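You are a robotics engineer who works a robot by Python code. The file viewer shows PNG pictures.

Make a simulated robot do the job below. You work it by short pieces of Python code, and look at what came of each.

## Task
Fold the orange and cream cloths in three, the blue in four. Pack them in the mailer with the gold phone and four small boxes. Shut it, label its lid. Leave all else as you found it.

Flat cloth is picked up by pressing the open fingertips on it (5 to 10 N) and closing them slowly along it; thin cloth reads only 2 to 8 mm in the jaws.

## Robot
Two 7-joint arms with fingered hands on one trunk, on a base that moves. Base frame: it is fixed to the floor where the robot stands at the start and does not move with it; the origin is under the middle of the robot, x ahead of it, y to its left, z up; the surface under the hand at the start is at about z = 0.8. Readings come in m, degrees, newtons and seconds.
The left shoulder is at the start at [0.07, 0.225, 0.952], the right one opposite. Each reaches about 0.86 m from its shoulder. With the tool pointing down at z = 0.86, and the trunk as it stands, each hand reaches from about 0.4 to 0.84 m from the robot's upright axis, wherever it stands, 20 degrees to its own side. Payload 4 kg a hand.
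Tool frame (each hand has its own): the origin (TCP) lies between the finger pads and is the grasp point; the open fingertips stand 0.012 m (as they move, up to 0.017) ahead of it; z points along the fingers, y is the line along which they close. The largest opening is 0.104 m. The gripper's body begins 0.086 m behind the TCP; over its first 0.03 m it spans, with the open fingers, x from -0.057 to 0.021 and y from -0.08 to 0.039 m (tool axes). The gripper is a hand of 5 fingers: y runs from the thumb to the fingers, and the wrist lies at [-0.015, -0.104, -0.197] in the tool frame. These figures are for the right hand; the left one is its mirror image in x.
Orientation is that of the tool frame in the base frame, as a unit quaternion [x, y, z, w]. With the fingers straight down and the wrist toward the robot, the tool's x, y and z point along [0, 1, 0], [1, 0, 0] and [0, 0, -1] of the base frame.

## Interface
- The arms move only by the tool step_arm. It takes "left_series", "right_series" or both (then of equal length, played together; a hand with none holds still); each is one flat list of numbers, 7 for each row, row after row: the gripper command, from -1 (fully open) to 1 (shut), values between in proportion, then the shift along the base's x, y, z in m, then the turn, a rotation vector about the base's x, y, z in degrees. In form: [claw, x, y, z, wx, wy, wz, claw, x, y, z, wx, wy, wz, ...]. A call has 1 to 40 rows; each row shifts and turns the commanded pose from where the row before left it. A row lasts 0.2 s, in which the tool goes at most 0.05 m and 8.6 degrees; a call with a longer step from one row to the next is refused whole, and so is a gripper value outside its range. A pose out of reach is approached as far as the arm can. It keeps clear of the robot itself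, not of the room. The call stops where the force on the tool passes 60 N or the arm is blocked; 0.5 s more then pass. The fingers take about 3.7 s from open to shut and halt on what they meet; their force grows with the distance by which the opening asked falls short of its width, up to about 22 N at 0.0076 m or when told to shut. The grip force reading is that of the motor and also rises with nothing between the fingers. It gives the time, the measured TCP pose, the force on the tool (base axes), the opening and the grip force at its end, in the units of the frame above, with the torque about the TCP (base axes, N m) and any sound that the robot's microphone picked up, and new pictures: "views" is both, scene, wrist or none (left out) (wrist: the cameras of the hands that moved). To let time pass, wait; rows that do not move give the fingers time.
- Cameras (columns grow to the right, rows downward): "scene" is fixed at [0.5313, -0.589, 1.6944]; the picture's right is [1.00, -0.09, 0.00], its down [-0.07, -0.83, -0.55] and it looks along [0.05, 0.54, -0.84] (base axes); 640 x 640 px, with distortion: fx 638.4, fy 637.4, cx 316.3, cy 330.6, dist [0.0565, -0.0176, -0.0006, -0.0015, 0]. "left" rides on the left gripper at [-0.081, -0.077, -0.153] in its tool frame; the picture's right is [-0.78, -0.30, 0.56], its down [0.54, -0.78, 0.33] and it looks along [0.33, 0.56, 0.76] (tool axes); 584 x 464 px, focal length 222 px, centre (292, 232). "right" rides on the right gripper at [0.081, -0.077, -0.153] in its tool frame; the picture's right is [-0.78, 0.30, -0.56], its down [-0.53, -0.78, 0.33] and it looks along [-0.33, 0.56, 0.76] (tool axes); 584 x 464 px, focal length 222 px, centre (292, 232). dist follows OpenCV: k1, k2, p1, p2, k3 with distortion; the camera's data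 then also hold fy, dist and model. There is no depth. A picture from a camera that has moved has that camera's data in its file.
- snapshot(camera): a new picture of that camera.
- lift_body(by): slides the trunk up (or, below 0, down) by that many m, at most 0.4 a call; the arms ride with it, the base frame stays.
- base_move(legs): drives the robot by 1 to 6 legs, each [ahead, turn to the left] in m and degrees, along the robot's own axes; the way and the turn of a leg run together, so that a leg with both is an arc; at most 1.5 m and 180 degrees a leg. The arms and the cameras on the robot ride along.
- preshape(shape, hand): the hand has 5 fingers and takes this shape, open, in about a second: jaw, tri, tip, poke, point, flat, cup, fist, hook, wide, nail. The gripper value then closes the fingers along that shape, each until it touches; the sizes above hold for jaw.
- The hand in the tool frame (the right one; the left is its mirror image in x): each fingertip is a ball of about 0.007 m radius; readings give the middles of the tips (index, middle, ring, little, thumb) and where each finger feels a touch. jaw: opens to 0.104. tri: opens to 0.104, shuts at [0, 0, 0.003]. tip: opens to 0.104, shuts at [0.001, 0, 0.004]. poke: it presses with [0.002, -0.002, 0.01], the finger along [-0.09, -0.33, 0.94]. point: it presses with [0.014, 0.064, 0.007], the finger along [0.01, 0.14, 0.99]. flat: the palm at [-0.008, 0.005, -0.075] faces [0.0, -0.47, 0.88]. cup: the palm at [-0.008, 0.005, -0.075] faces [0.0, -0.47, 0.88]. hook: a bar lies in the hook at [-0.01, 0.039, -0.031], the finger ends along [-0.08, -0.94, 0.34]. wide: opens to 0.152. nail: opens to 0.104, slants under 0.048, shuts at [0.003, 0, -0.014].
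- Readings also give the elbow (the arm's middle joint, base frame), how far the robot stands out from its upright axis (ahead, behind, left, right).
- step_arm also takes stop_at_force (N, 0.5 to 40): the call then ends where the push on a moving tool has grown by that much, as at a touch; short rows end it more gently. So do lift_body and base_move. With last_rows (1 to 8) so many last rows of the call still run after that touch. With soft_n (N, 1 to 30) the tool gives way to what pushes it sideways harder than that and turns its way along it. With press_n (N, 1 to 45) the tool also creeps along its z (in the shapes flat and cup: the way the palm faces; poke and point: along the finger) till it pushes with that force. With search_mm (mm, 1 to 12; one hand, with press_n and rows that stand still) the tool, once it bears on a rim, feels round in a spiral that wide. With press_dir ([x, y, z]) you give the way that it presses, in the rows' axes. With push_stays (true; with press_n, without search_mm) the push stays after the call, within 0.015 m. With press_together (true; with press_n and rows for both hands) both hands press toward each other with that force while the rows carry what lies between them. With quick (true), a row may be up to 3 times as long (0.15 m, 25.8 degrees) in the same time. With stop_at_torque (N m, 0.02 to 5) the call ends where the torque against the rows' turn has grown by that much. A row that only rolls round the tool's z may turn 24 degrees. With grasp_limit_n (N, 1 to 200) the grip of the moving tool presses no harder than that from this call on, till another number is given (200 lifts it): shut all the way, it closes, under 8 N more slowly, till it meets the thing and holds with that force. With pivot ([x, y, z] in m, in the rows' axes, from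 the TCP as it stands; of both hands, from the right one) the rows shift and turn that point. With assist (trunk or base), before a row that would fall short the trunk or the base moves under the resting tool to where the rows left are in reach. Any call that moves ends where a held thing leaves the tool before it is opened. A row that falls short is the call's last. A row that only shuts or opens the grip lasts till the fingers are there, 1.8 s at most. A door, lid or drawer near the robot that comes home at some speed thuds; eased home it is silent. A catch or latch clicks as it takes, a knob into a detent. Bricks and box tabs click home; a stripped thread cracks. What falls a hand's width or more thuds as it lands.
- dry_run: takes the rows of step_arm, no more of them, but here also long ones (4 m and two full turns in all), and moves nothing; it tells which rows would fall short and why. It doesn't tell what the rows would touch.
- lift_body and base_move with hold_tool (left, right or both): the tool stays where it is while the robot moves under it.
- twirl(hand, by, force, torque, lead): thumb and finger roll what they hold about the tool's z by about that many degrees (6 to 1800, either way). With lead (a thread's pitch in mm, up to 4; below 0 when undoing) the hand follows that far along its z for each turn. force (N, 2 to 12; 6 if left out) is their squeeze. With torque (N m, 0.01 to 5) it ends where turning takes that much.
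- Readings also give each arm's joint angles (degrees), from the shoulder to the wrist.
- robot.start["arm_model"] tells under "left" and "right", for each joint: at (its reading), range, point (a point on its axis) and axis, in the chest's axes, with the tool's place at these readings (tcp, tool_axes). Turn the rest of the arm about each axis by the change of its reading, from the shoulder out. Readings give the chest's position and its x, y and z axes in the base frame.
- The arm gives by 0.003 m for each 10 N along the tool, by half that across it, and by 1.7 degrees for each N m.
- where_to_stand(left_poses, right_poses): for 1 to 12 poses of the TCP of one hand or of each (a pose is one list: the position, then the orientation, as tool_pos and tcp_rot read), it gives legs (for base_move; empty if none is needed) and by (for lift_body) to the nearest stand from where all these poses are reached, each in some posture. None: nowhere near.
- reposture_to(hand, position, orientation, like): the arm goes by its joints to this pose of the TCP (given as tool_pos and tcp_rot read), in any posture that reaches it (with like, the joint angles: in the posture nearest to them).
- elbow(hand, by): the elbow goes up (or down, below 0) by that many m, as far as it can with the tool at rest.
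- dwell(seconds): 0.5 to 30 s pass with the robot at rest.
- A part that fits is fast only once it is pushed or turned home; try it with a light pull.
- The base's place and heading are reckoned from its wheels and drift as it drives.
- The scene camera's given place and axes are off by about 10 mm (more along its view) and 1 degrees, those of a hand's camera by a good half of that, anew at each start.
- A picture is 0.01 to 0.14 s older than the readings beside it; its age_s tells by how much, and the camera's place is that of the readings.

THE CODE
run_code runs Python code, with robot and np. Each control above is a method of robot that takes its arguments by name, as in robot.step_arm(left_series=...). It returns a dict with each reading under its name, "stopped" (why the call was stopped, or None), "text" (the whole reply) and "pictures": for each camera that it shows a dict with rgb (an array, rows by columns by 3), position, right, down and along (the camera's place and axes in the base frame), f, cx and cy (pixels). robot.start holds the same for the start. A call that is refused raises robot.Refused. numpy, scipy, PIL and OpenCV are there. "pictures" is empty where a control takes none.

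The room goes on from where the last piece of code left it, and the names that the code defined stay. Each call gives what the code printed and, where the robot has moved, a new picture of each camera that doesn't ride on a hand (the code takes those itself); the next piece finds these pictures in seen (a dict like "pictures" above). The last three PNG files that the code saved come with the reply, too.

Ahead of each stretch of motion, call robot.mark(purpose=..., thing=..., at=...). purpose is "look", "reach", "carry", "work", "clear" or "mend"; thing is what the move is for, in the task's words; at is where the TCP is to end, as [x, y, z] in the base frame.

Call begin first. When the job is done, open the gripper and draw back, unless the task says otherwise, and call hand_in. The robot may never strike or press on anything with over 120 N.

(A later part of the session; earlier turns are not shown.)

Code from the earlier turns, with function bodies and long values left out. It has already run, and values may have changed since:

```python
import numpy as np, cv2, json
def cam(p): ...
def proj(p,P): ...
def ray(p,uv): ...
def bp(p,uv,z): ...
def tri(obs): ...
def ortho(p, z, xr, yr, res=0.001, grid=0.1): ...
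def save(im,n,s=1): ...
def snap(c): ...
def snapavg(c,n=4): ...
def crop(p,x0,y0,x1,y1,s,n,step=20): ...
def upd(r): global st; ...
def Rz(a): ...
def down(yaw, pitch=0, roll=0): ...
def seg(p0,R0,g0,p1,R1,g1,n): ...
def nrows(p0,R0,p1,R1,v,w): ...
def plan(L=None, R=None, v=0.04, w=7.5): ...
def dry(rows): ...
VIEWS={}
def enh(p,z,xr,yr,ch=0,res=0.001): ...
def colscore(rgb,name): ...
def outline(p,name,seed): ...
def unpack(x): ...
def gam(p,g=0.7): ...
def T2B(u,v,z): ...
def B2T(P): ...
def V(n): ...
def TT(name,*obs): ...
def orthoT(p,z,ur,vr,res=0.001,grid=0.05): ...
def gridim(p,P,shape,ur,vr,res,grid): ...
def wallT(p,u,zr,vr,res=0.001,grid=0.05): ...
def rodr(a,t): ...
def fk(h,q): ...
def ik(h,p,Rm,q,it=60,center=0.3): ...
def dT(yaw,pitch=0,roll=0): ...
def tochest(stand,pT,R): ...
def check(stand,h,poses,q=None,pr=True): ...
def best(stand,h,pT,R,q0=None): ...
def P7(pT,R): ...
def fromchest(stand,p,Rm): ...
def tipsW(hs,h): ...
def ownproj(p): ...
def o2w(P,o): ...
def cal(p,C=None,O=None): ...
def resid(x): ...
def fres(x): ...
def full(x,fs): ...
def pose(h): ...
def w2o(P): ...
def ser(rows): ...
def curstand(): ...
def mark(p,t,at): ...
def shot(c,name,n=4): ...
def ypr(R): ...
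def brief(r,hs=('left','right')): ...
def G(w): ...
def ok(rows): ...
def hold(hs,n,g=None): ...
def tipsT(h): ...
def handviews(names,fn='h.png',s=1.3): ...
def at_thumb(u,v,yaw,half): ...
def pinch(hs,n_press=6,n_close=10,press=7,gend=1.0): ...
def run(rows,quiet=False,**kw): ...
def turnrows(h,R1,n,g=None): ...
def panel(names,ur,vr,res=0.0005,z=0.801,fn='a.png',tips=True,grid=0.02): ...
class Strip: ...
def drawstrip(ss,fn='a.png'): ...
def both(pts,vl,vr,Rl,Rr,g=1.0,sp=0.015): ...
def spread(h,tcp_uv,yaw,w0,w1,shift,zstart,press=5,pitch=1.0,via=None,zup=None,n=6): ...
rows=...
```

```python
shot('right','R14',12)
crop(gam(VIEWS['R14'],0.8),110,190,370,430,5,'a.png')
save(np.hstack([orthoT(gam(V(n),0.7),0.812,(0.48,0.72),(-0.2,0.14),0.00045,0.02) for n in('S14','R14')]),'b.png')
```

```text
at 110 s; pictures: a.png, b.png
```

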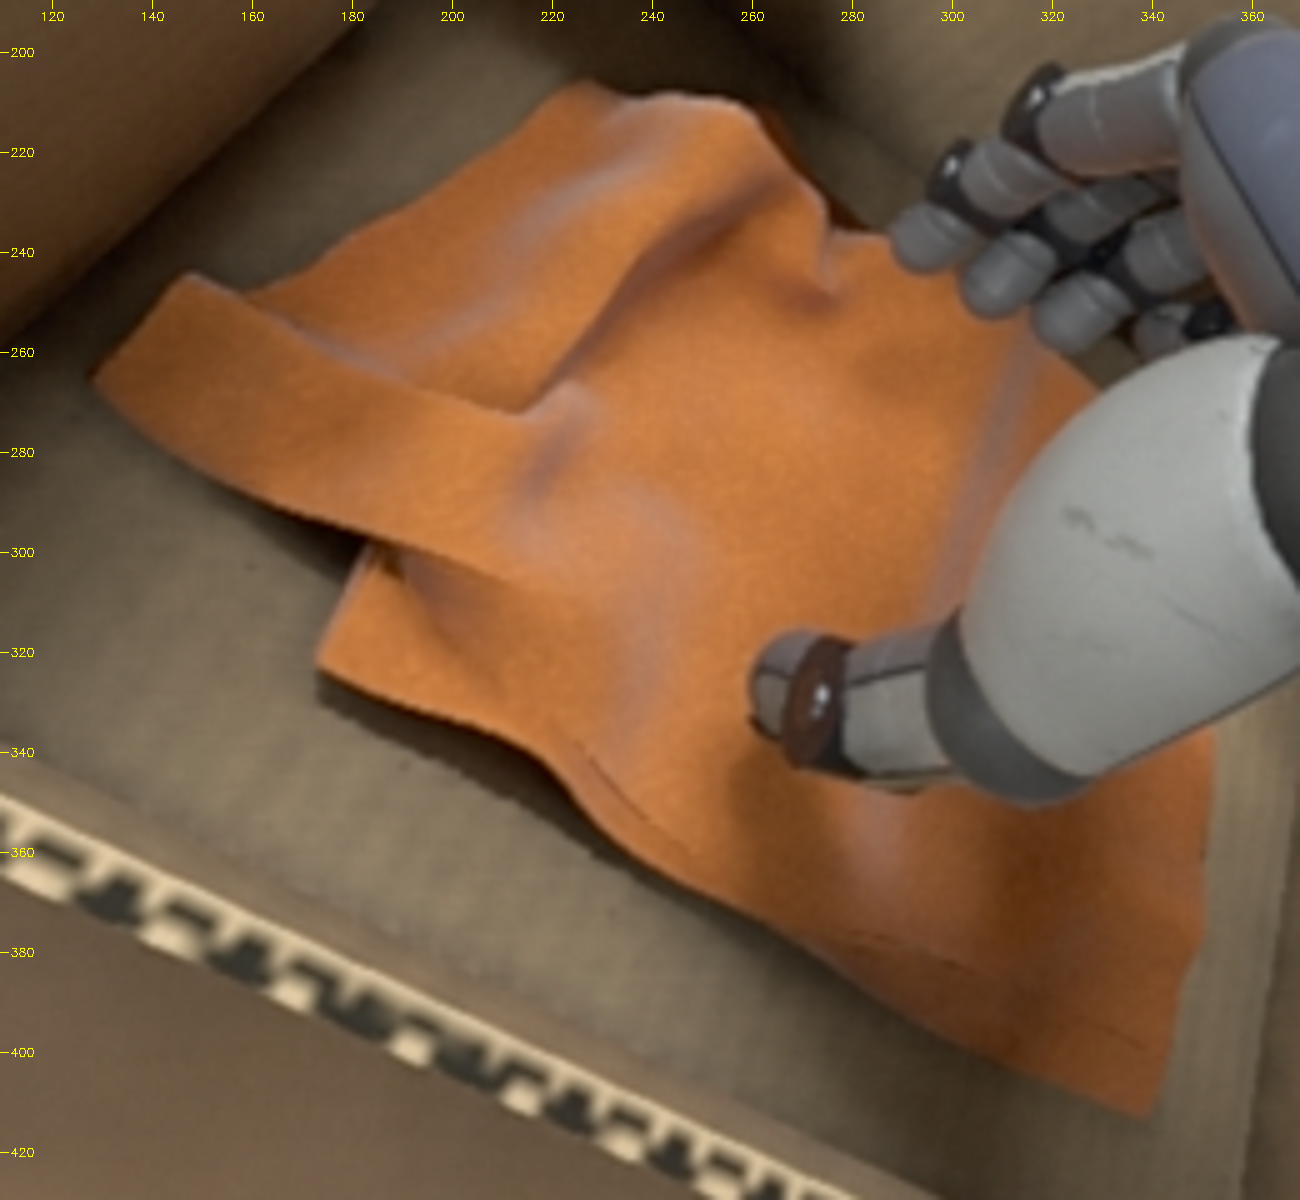

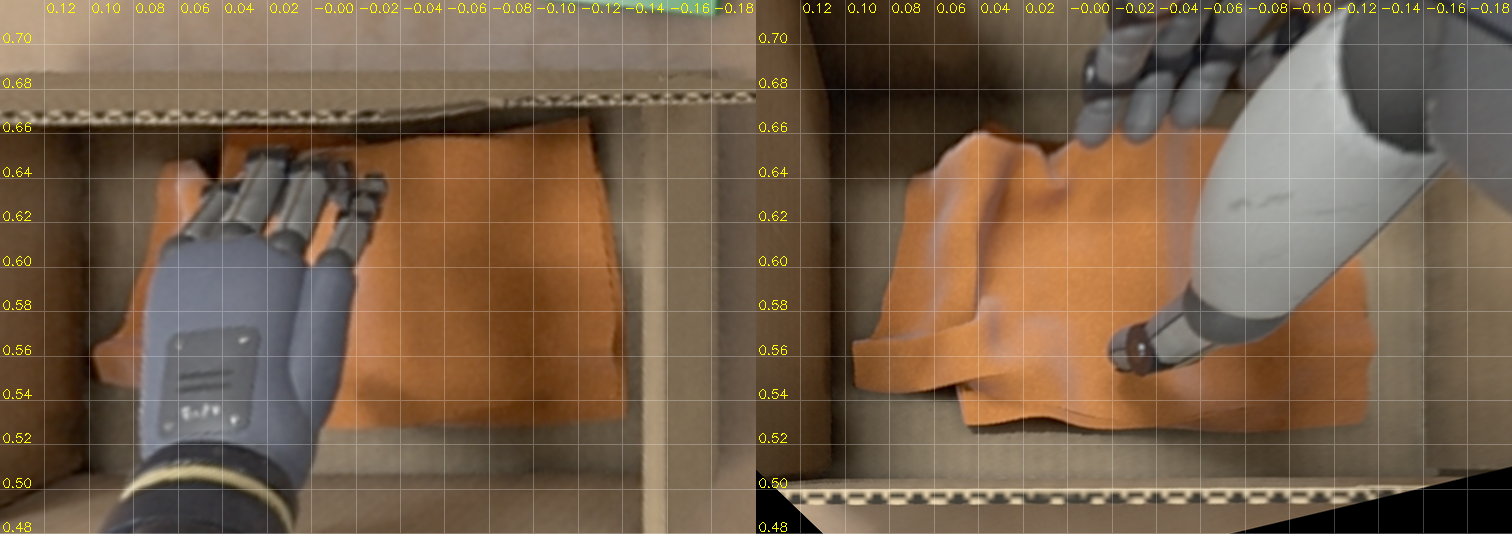

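```python
run(plan(R=[(T2B(0.595,-0.028,0.84),dT(2,1.2),None,0.02),(T2B(0.595,-0.028,0.8195),None,None,0.01)]),quiet=True)
run(hold(['right'],4),press_n=9);print(tipsT('right')[:,2])
run(hold(['right'],2,1.0),press_n=9)
run(plan(R=[(T2B(0.595,-0.028,0.83),None,1.0,0.008),(T2B(0.595,-0.028,0.885),None,1.0,0.014)]))
shot('right','R15',6);shot('scene','S15',6);save(gam(VIEWS['R15'])['rgb'],'h.png',2)
crop(gam(VIEWS['S15'],0.7),200,340,420,600,4,'c.png')
```

```text
t 112.7 stopped: None
  right uvz [ 0.5961 -0.0283  0.8171] ypr [ 1.6  1.4 -0.1] F [ 0.  -0.5  6.8] w 0.0647 gf 0.1 J [ 58  63 -80 110  32 -61  74] elb [ 0.33 -0.3   1.09]
  | left_mean force: [-0.94, -0.63, -0.19]
  | right_mean force: [-0.01, -0.27, 5.91]
[0.8145 0.8146 0.8183 0.83   0.8132]
t 116.8 stopped: None
  right uvz [ 0.5953 -0.0274  0.8167] ypr [1.7 1.4 0. ] F [-2.   0.4  9. ] w 0.0006 gf 21.7 J [ 58  63 -80 111  32 -61  74] elb [ 0.33 -0.3   1.09]
  | left_mean force: [-1.21, -0.34, 0.57]
  | right_mean force: [-1.3, 1.09, 8.23]
t 118.5 stopped: None
  right uvz [ 0.5953 -0.0282  0.8816] ypr [1.7 1.4 0. ] F [-0.9 -0.7 -0.8] w 0.0 gf 22.5 J [ 63  66 -76 116  40 -68  69] elb [ 0.32 -0.31  1.11]
at 119 s; pictures: scene, h.png, c.png
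```

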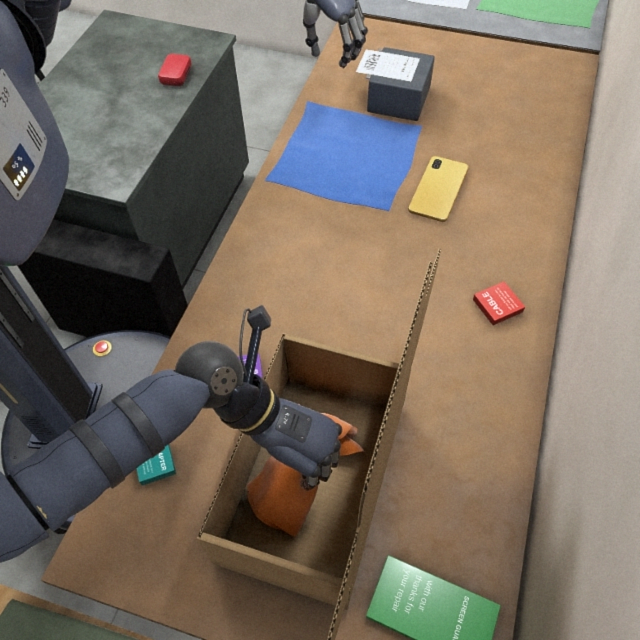

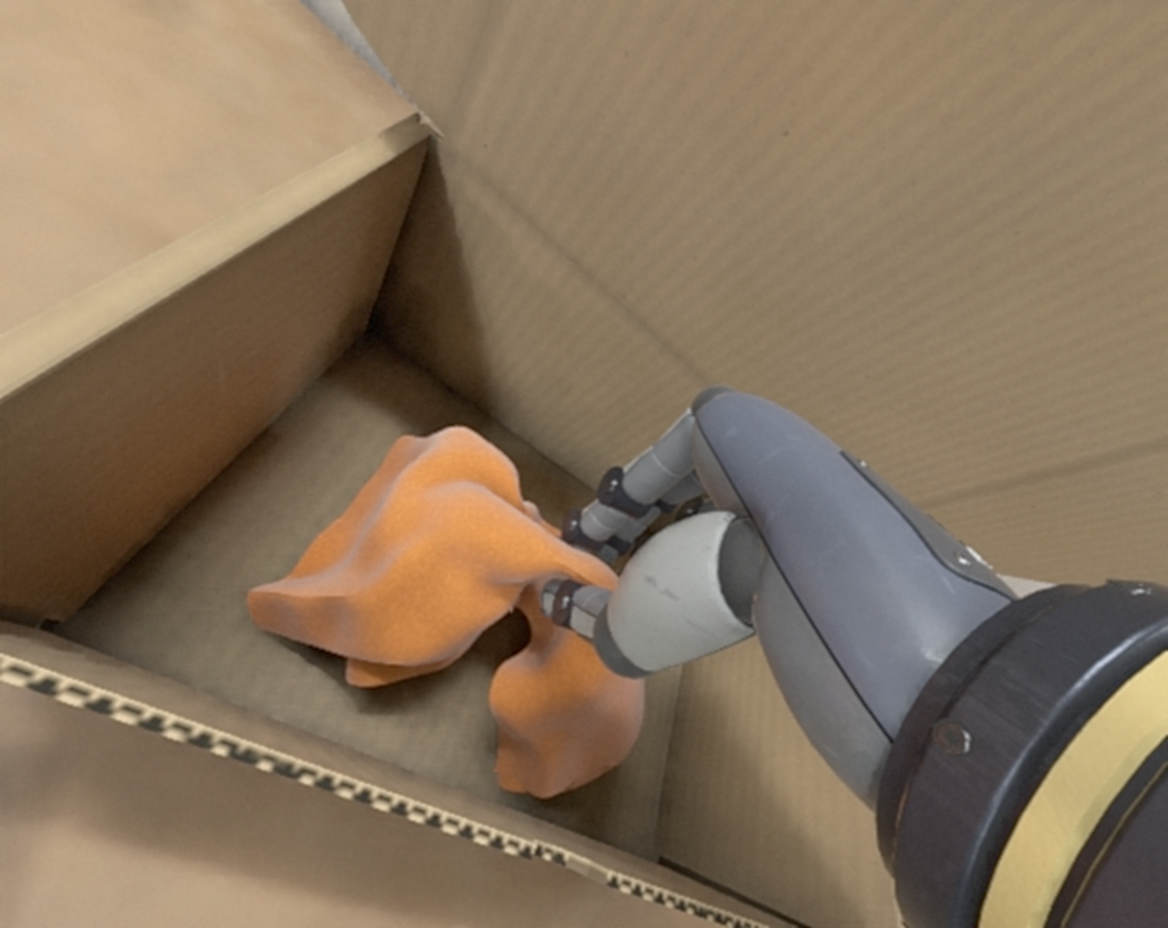

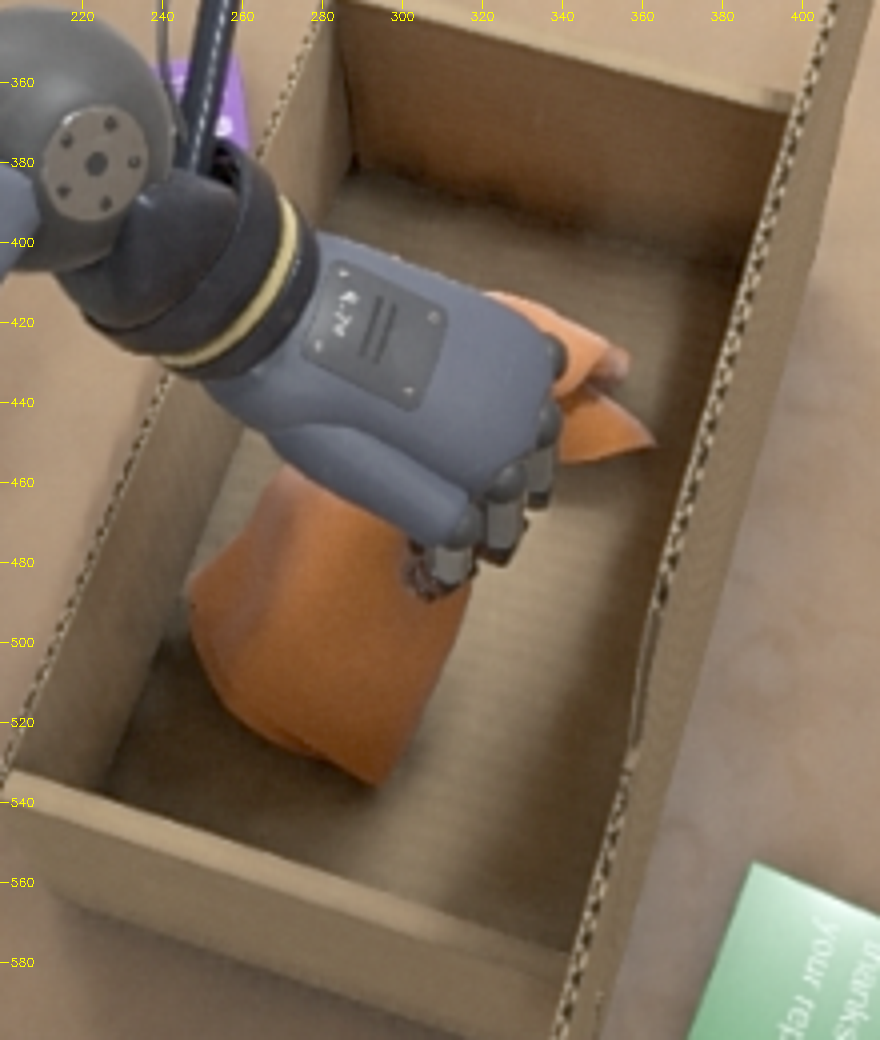

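```python
shot('right','R15',12)
crop(gam(VIEWS['R15'],0.8),110,200,340,410,5,'a.png')
print(B2T(bp(V('R15'),[(183,352),(160,330)],0.804)))
```

```text
[[0.5203 0.0041 0.804 ]
 [0.5282 0.0302 0.804 ]]
at 119 s; pictures: a.png
```

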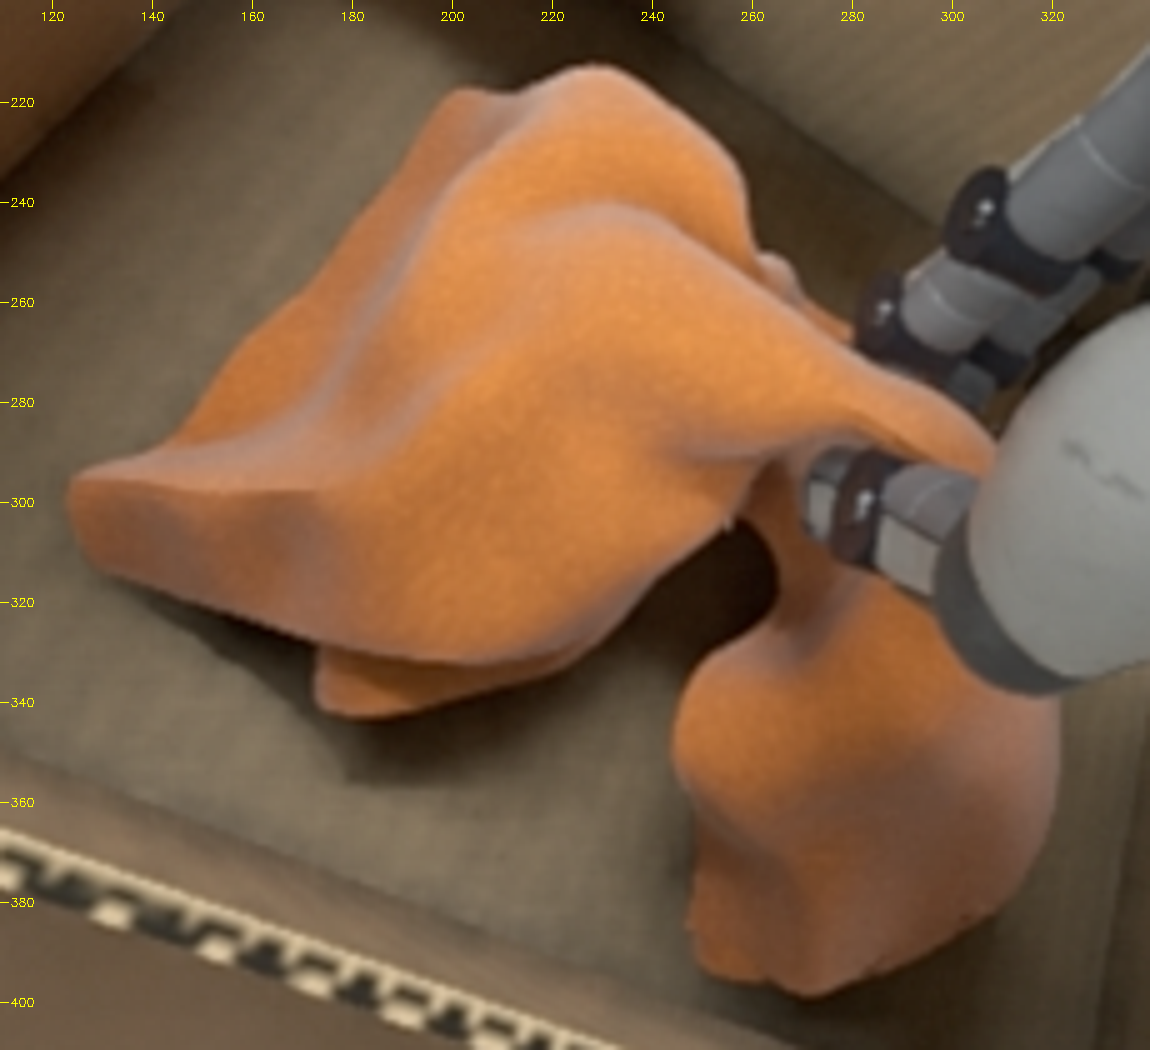

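```python
mark('mend','orange cloth',T2B(0.595,0.11,1.0))
rows=plan(L=[(T2B(0.40,0.56,0.96),dT(-35,10),None),(T2B(0.42,0.45,0.89),dT(-62,22),None)],R=[(T2B(0.595,-0.025,1.0),dT(5,1),1.0),(T2B(0.595,0.11,1.005),dT(10,1),1.0)],v=0.025)
if ok(rows): run(rows)
shot('right','R16',6);shot('left','L16',8);shot('scene','S16',6);handviews(['L16','R16'])
```

```text
t 122.5 stopped: None
  left uvz [0.4202 0.4499 0.8899] ypr [-61.7  22.1  -0.1] F [ 0.4 -1.4  0.6] w 0.0405 gf 0.2 J [ 44  68 -59 105 124 -45 -67] elb [0.06 0.7  1.08]
  right uvz [0.5963 0.1097 1.0042] ypr [ 9.9  1.1 -0.3] F [-1.   0.   0.3] w 0.0 gf 22.4 J [ 80  46 -73 112  52 -86  66] elb [ 0.41 -0.22  1.14]
at 124 s; pictures: scene, h.png
```

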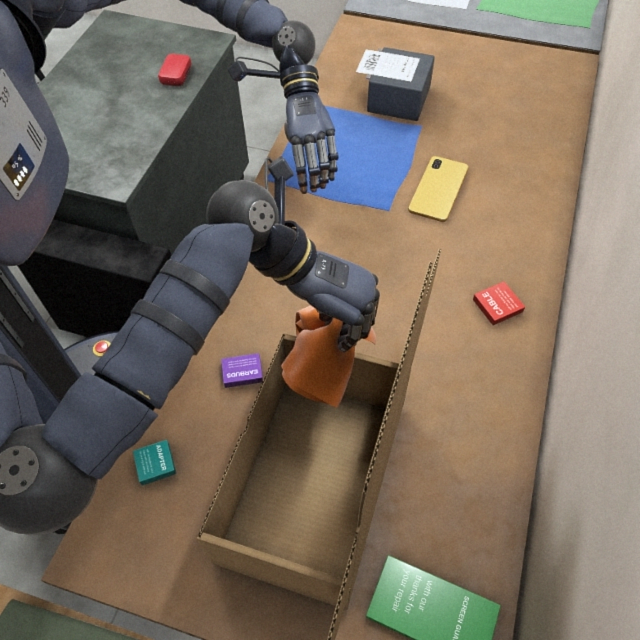

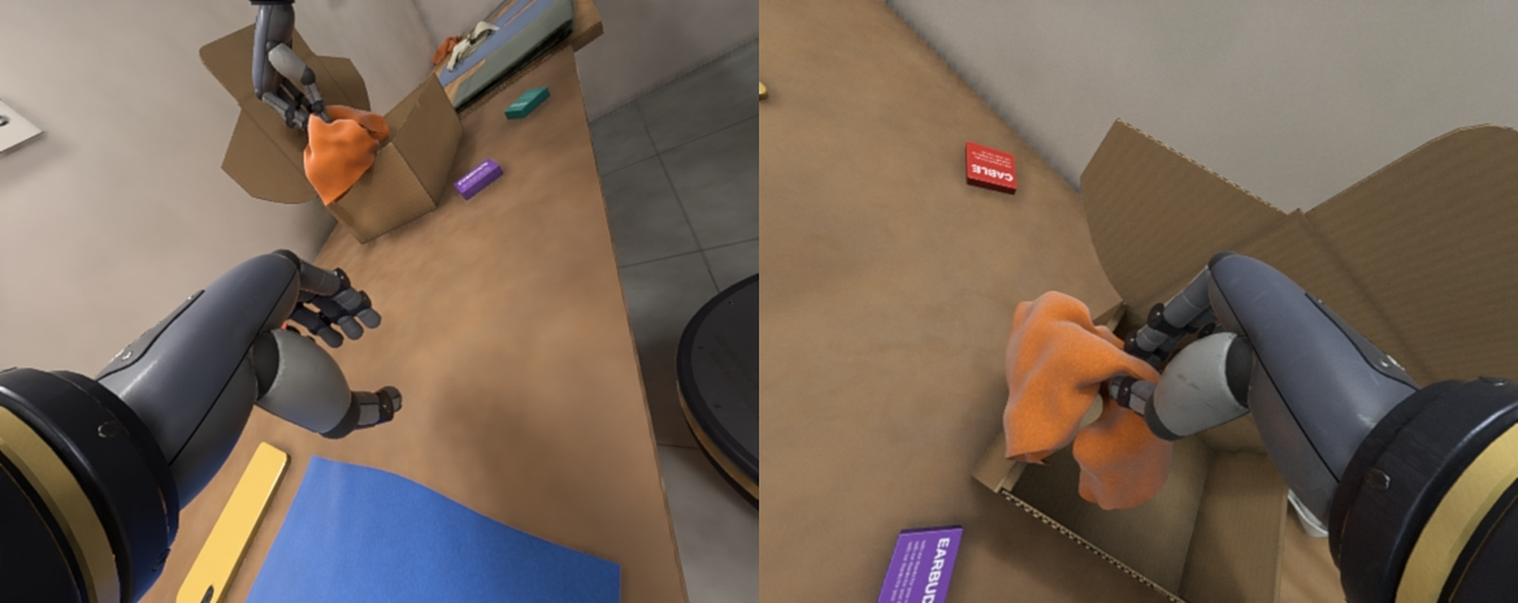

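```python
shot('left','L16',16);shot('right','R16',10)
crop(gam(VIEWS['L16'],0.8),200,50,350,200,7,'a.png')
crop(gam(VIEWS['L16'],0.8),320,0,480,110,7,'b.png')
crop(gam(VIEWS['R16'],0.8),160,210,340,410,5,'c.png')
```

```text
at 124 s; pictures: a.png, b.png, c.png
```

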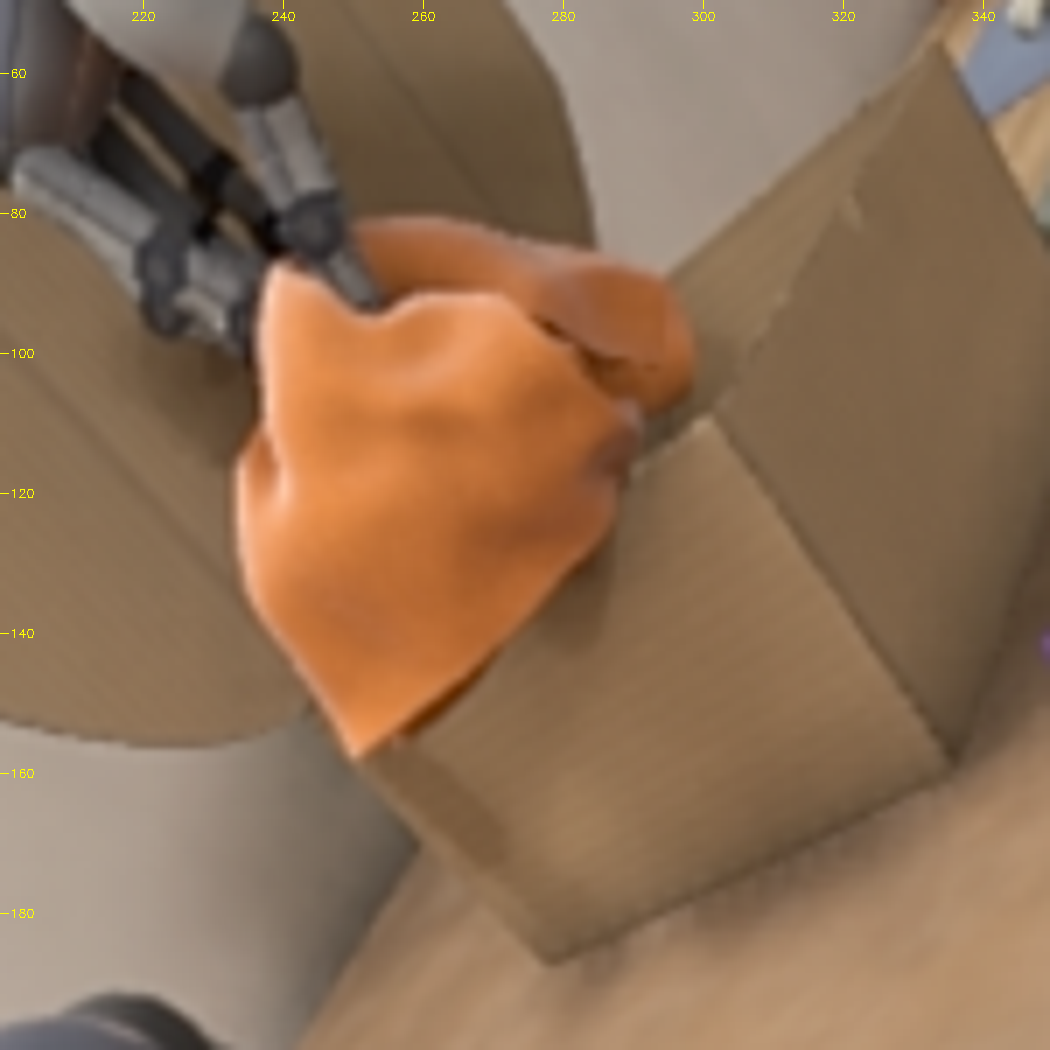

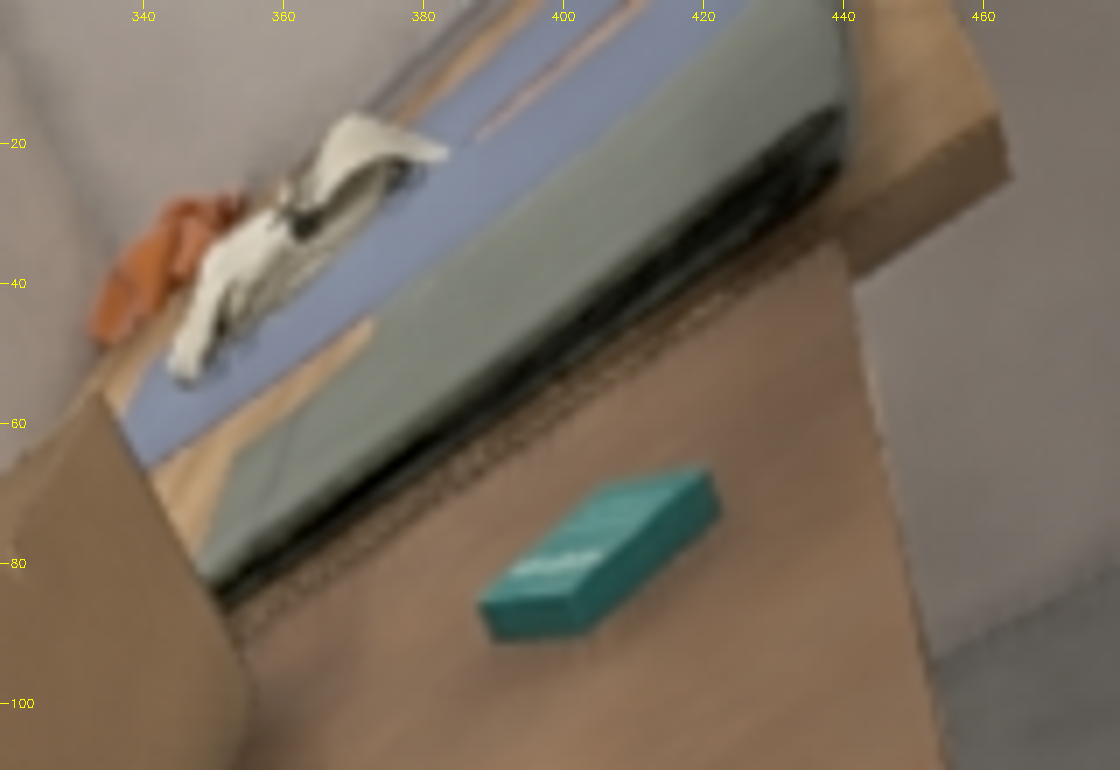

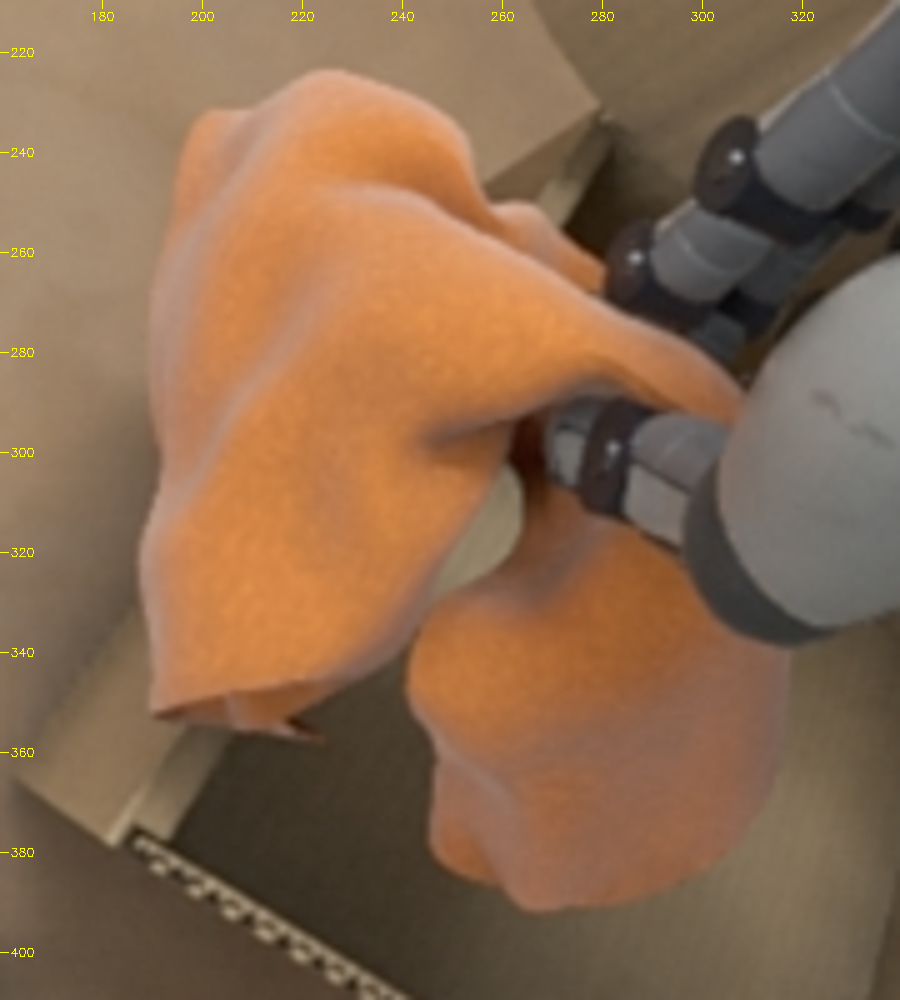

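```python
crop(gam(VIEWS['S16'],0.8),265,290,400,420,7,'a.png')
TT('far-left tip',('L16',(251,157.5)),('R16',(202,232)))
TT('near-left tip',('L16',(287,124)),('R16',(191,352)))
TT('right far corner',('S16',(338,407)),('R16',(305,375)))
TT('right near corner',('S16',(283,374)),('R16',(247,380)))
TT('box FL',('S16',(282,333.5)),('R16',(182,378.5)),('L16',(301,109)))
```

```text
far-left tip [0.6142 0.1893 0.9221] [0.0009 0.0009]
near-left tip [0.5278 0.1286 0.9218] [0.0093 0.0093]
right far corner [0.5849 0.0169 0.9353] [0.0285 0.0285]
right near corner [0.5249 0.0589 0.9182] [0.0017 0.0017]
box FL [0.5018 0.1172 0.9244] [0.0008 0.0005 0.0012]
at 124 s; pictures: a.png
```

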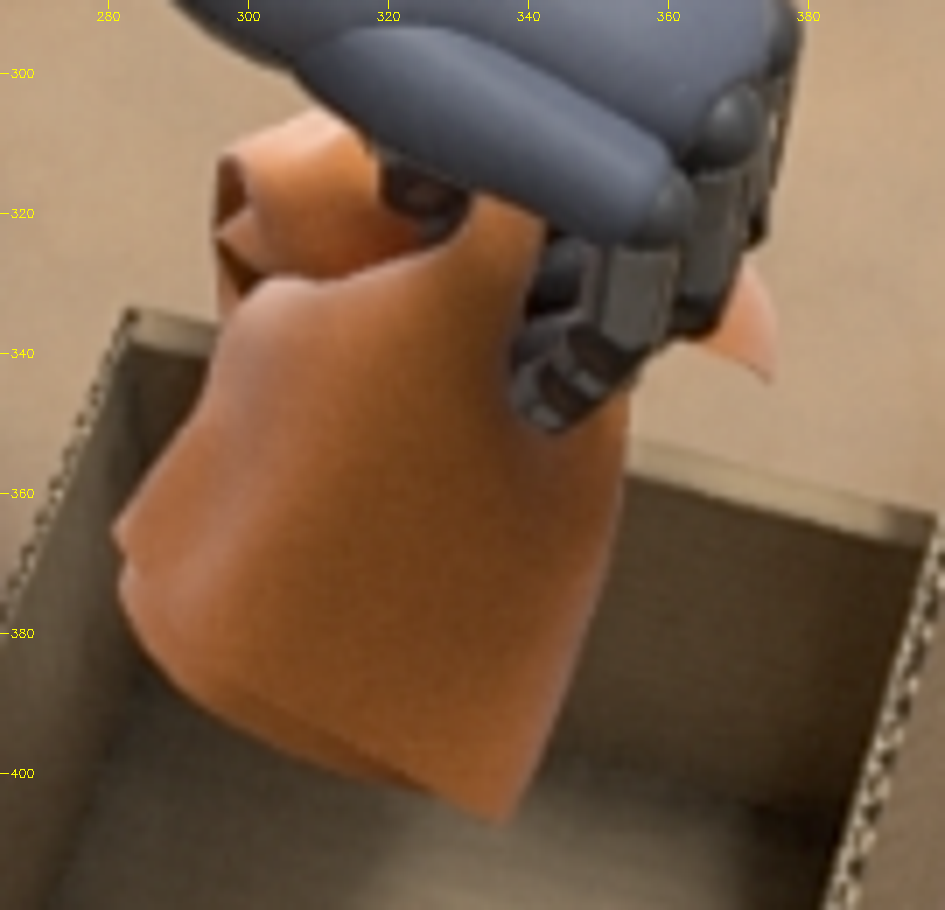

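```python
mark('mend','orange cloth',T2B(0.606,0.045,0.90))
rows=plan(R=[(T2B(0.608,0.128,1.0),dT(5,1),1.0),(T2B(0.608,0.128,0.962),None,1.0),(T2B(0.608,0.10,0.952),None,1.0),(T2B(0.608,0.05,0.945),None,1.0),(T2B(0.606,0.04,0.91),None,1.0)],v=0.012)
if ok(rows): run(rows)
shot('right','R17',6);shot('left','L17',6);shot('scene','S17',6);handviews(['L17','R17'])
crop(gam(VIEWS['R17'],0.8),60,150,360,430,4,'a.png')
```

```text
t 129.2 stopped: None
  right uvz [0.6048 0.0402 0.911 ] ypr [5.1 1.  0.2] F [ 0.7 -0.8  2. ] w 0.0 gf 22.3 J [ 69  56 -77 113  43 -75  68] elb [ 0.37 -0.27  1.11]
at 129 s; pictures: scene, h.png, a.png
```

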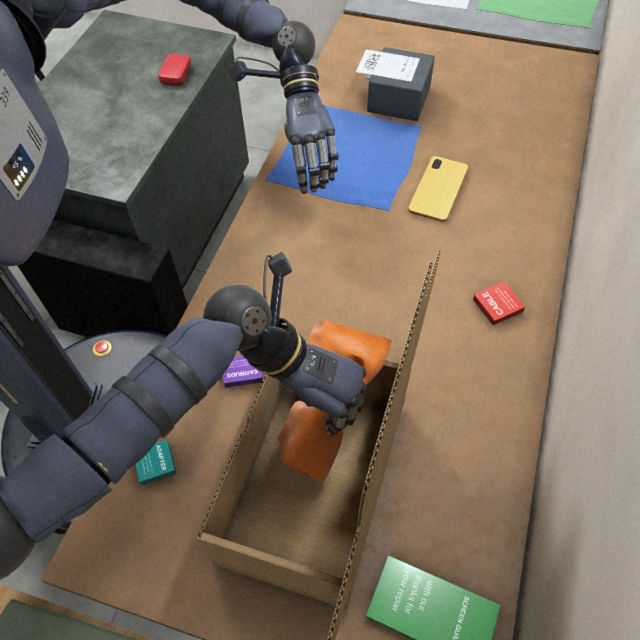

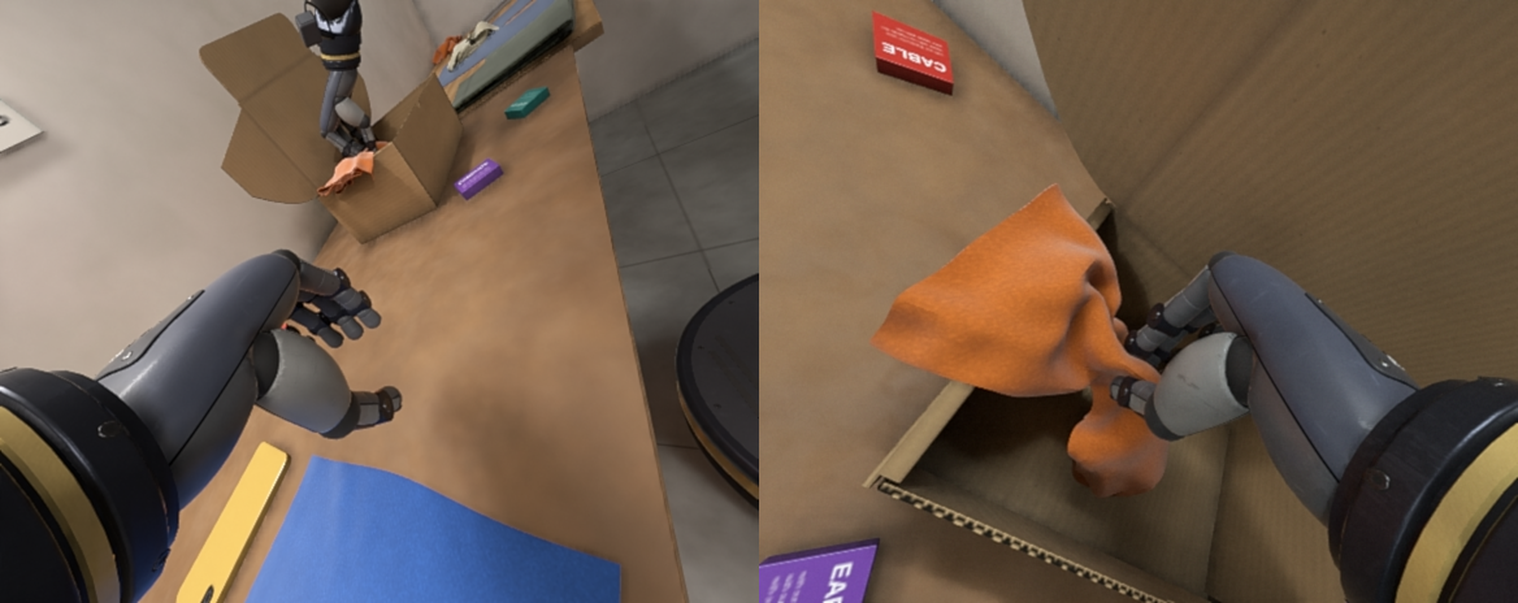

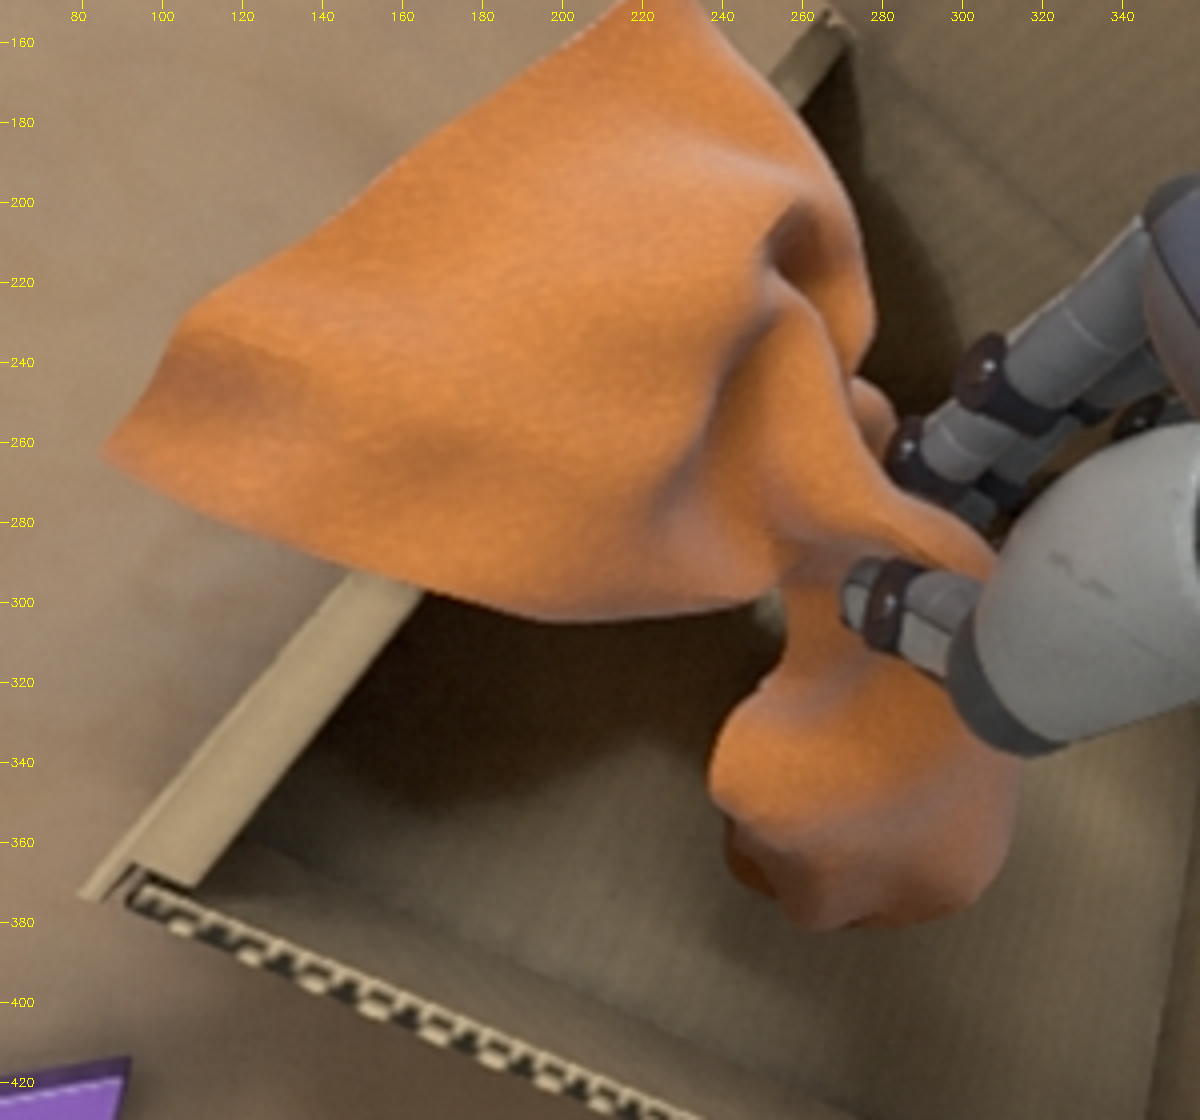

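```python
rows=plan(R=[(T2B(0.606,0.018,0.903),None,1.0),(T2B(0.606,0.022,0.888),None,1.0),(T2B(0.606,0.055,0.868),None,1.0),(T2B(0.604,0.07,0.835),None,1.0)],v=0.01)
if ok(rows): run(rows)
shot('right','R17',6);shot('scene','S17',6)
crop(gam(VIEWS['R17'],0.8),60,100,400,464,3,'a.png')
crop(gam(VIEWS['S17'],0.7),200,300,420,600,3,'c.png')
```

```text
t 132.3 stopped: None
  right uvz [0.6039 0.0699 0.8351] ypr [5.1 0.9 0.2] F [-0.2 -1.3  2.2] w 0.0 gf 22.0 J [ 63  49 -81 107  33 -70  74] elb [ 0.38 -0.24  1.07]
at 132 s; pictures: scene, a.png, c.png
```

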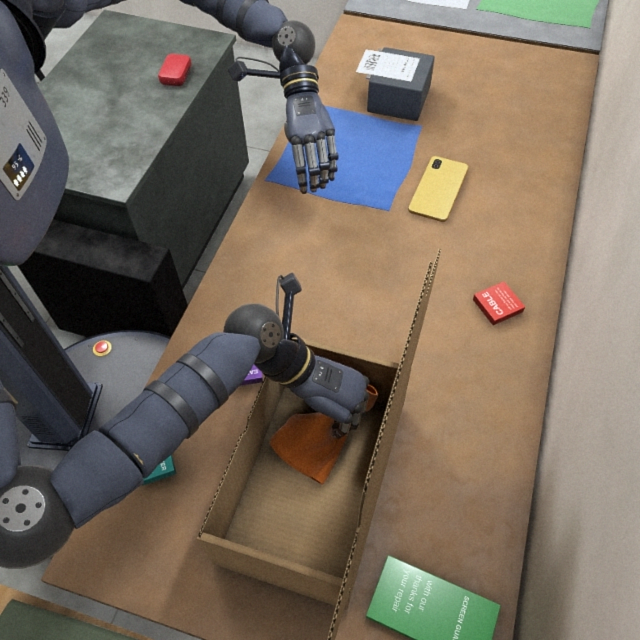

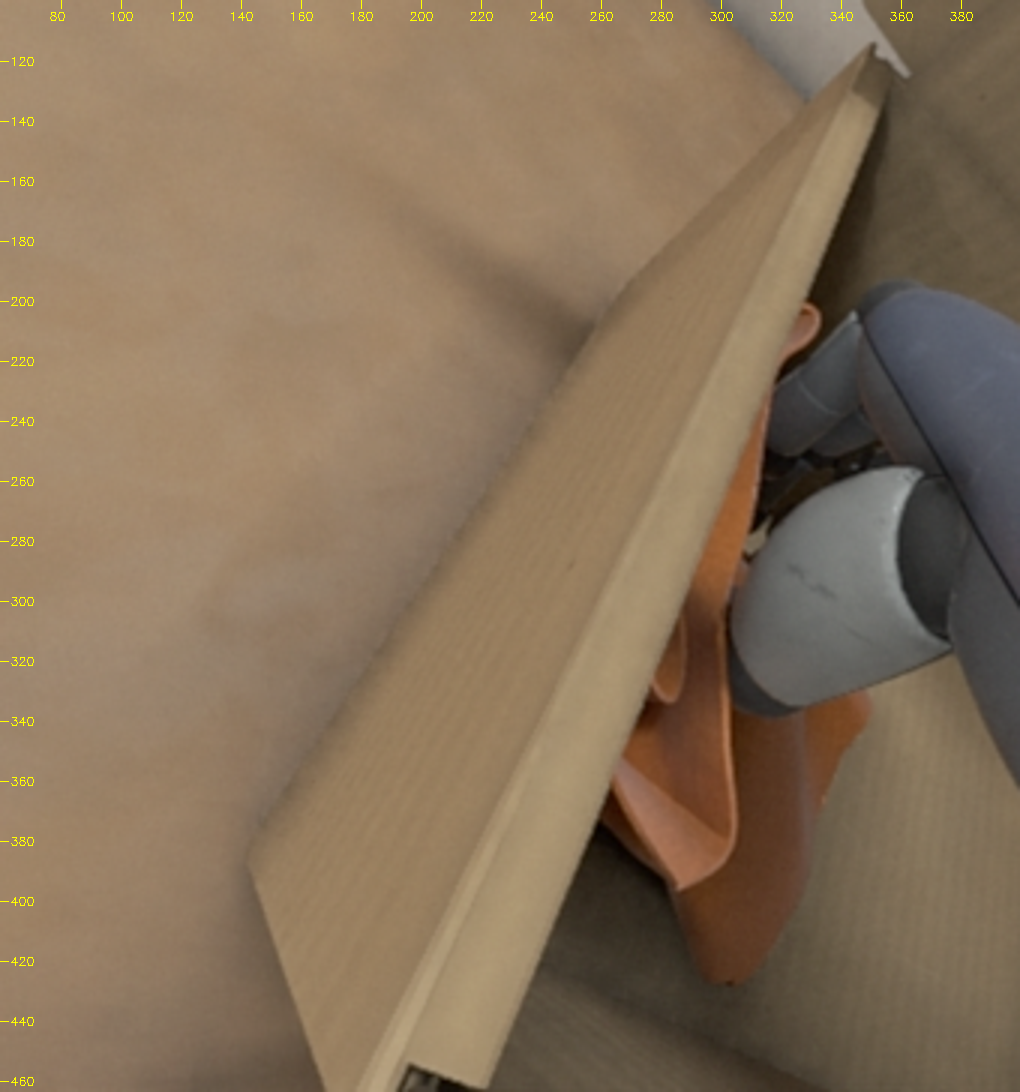

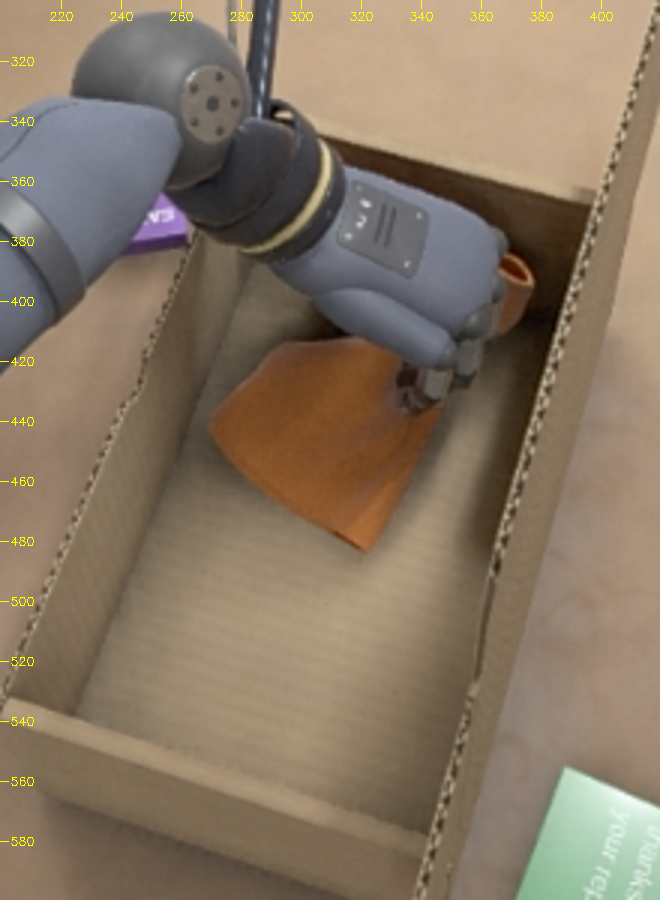

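```python
rows=plan(R=[(T2B(0.603,0.05,0.826),None,1.0),(T2B(0.599,-0.052,0.823),dT(2,1.4),1.0)],v=0.01)
if ok(rows): run(rows)
shot('right','R17',6);shot('scene','S17',6)
crop(gam(VIEWS['R17'],0.8),60,100,400,464,3,'a.png')
crop(gam(VIEWS['S17'],0.7),200,300,420,600,3,'c.png')
```

```text
t 135.7 stopped: None
  right uvz [ 0.5987 -0.0516  0.8228] ypr [ 1.8  1.3 -0.1] F [0.2 2.  0.7] w 0.0 gf 22.2 J [ 59  67 -81 110  34 -58  71] elb [ 0.31 -0.31  1.1 ]
at 136 s; pictures: scene, a.png, c.png
```

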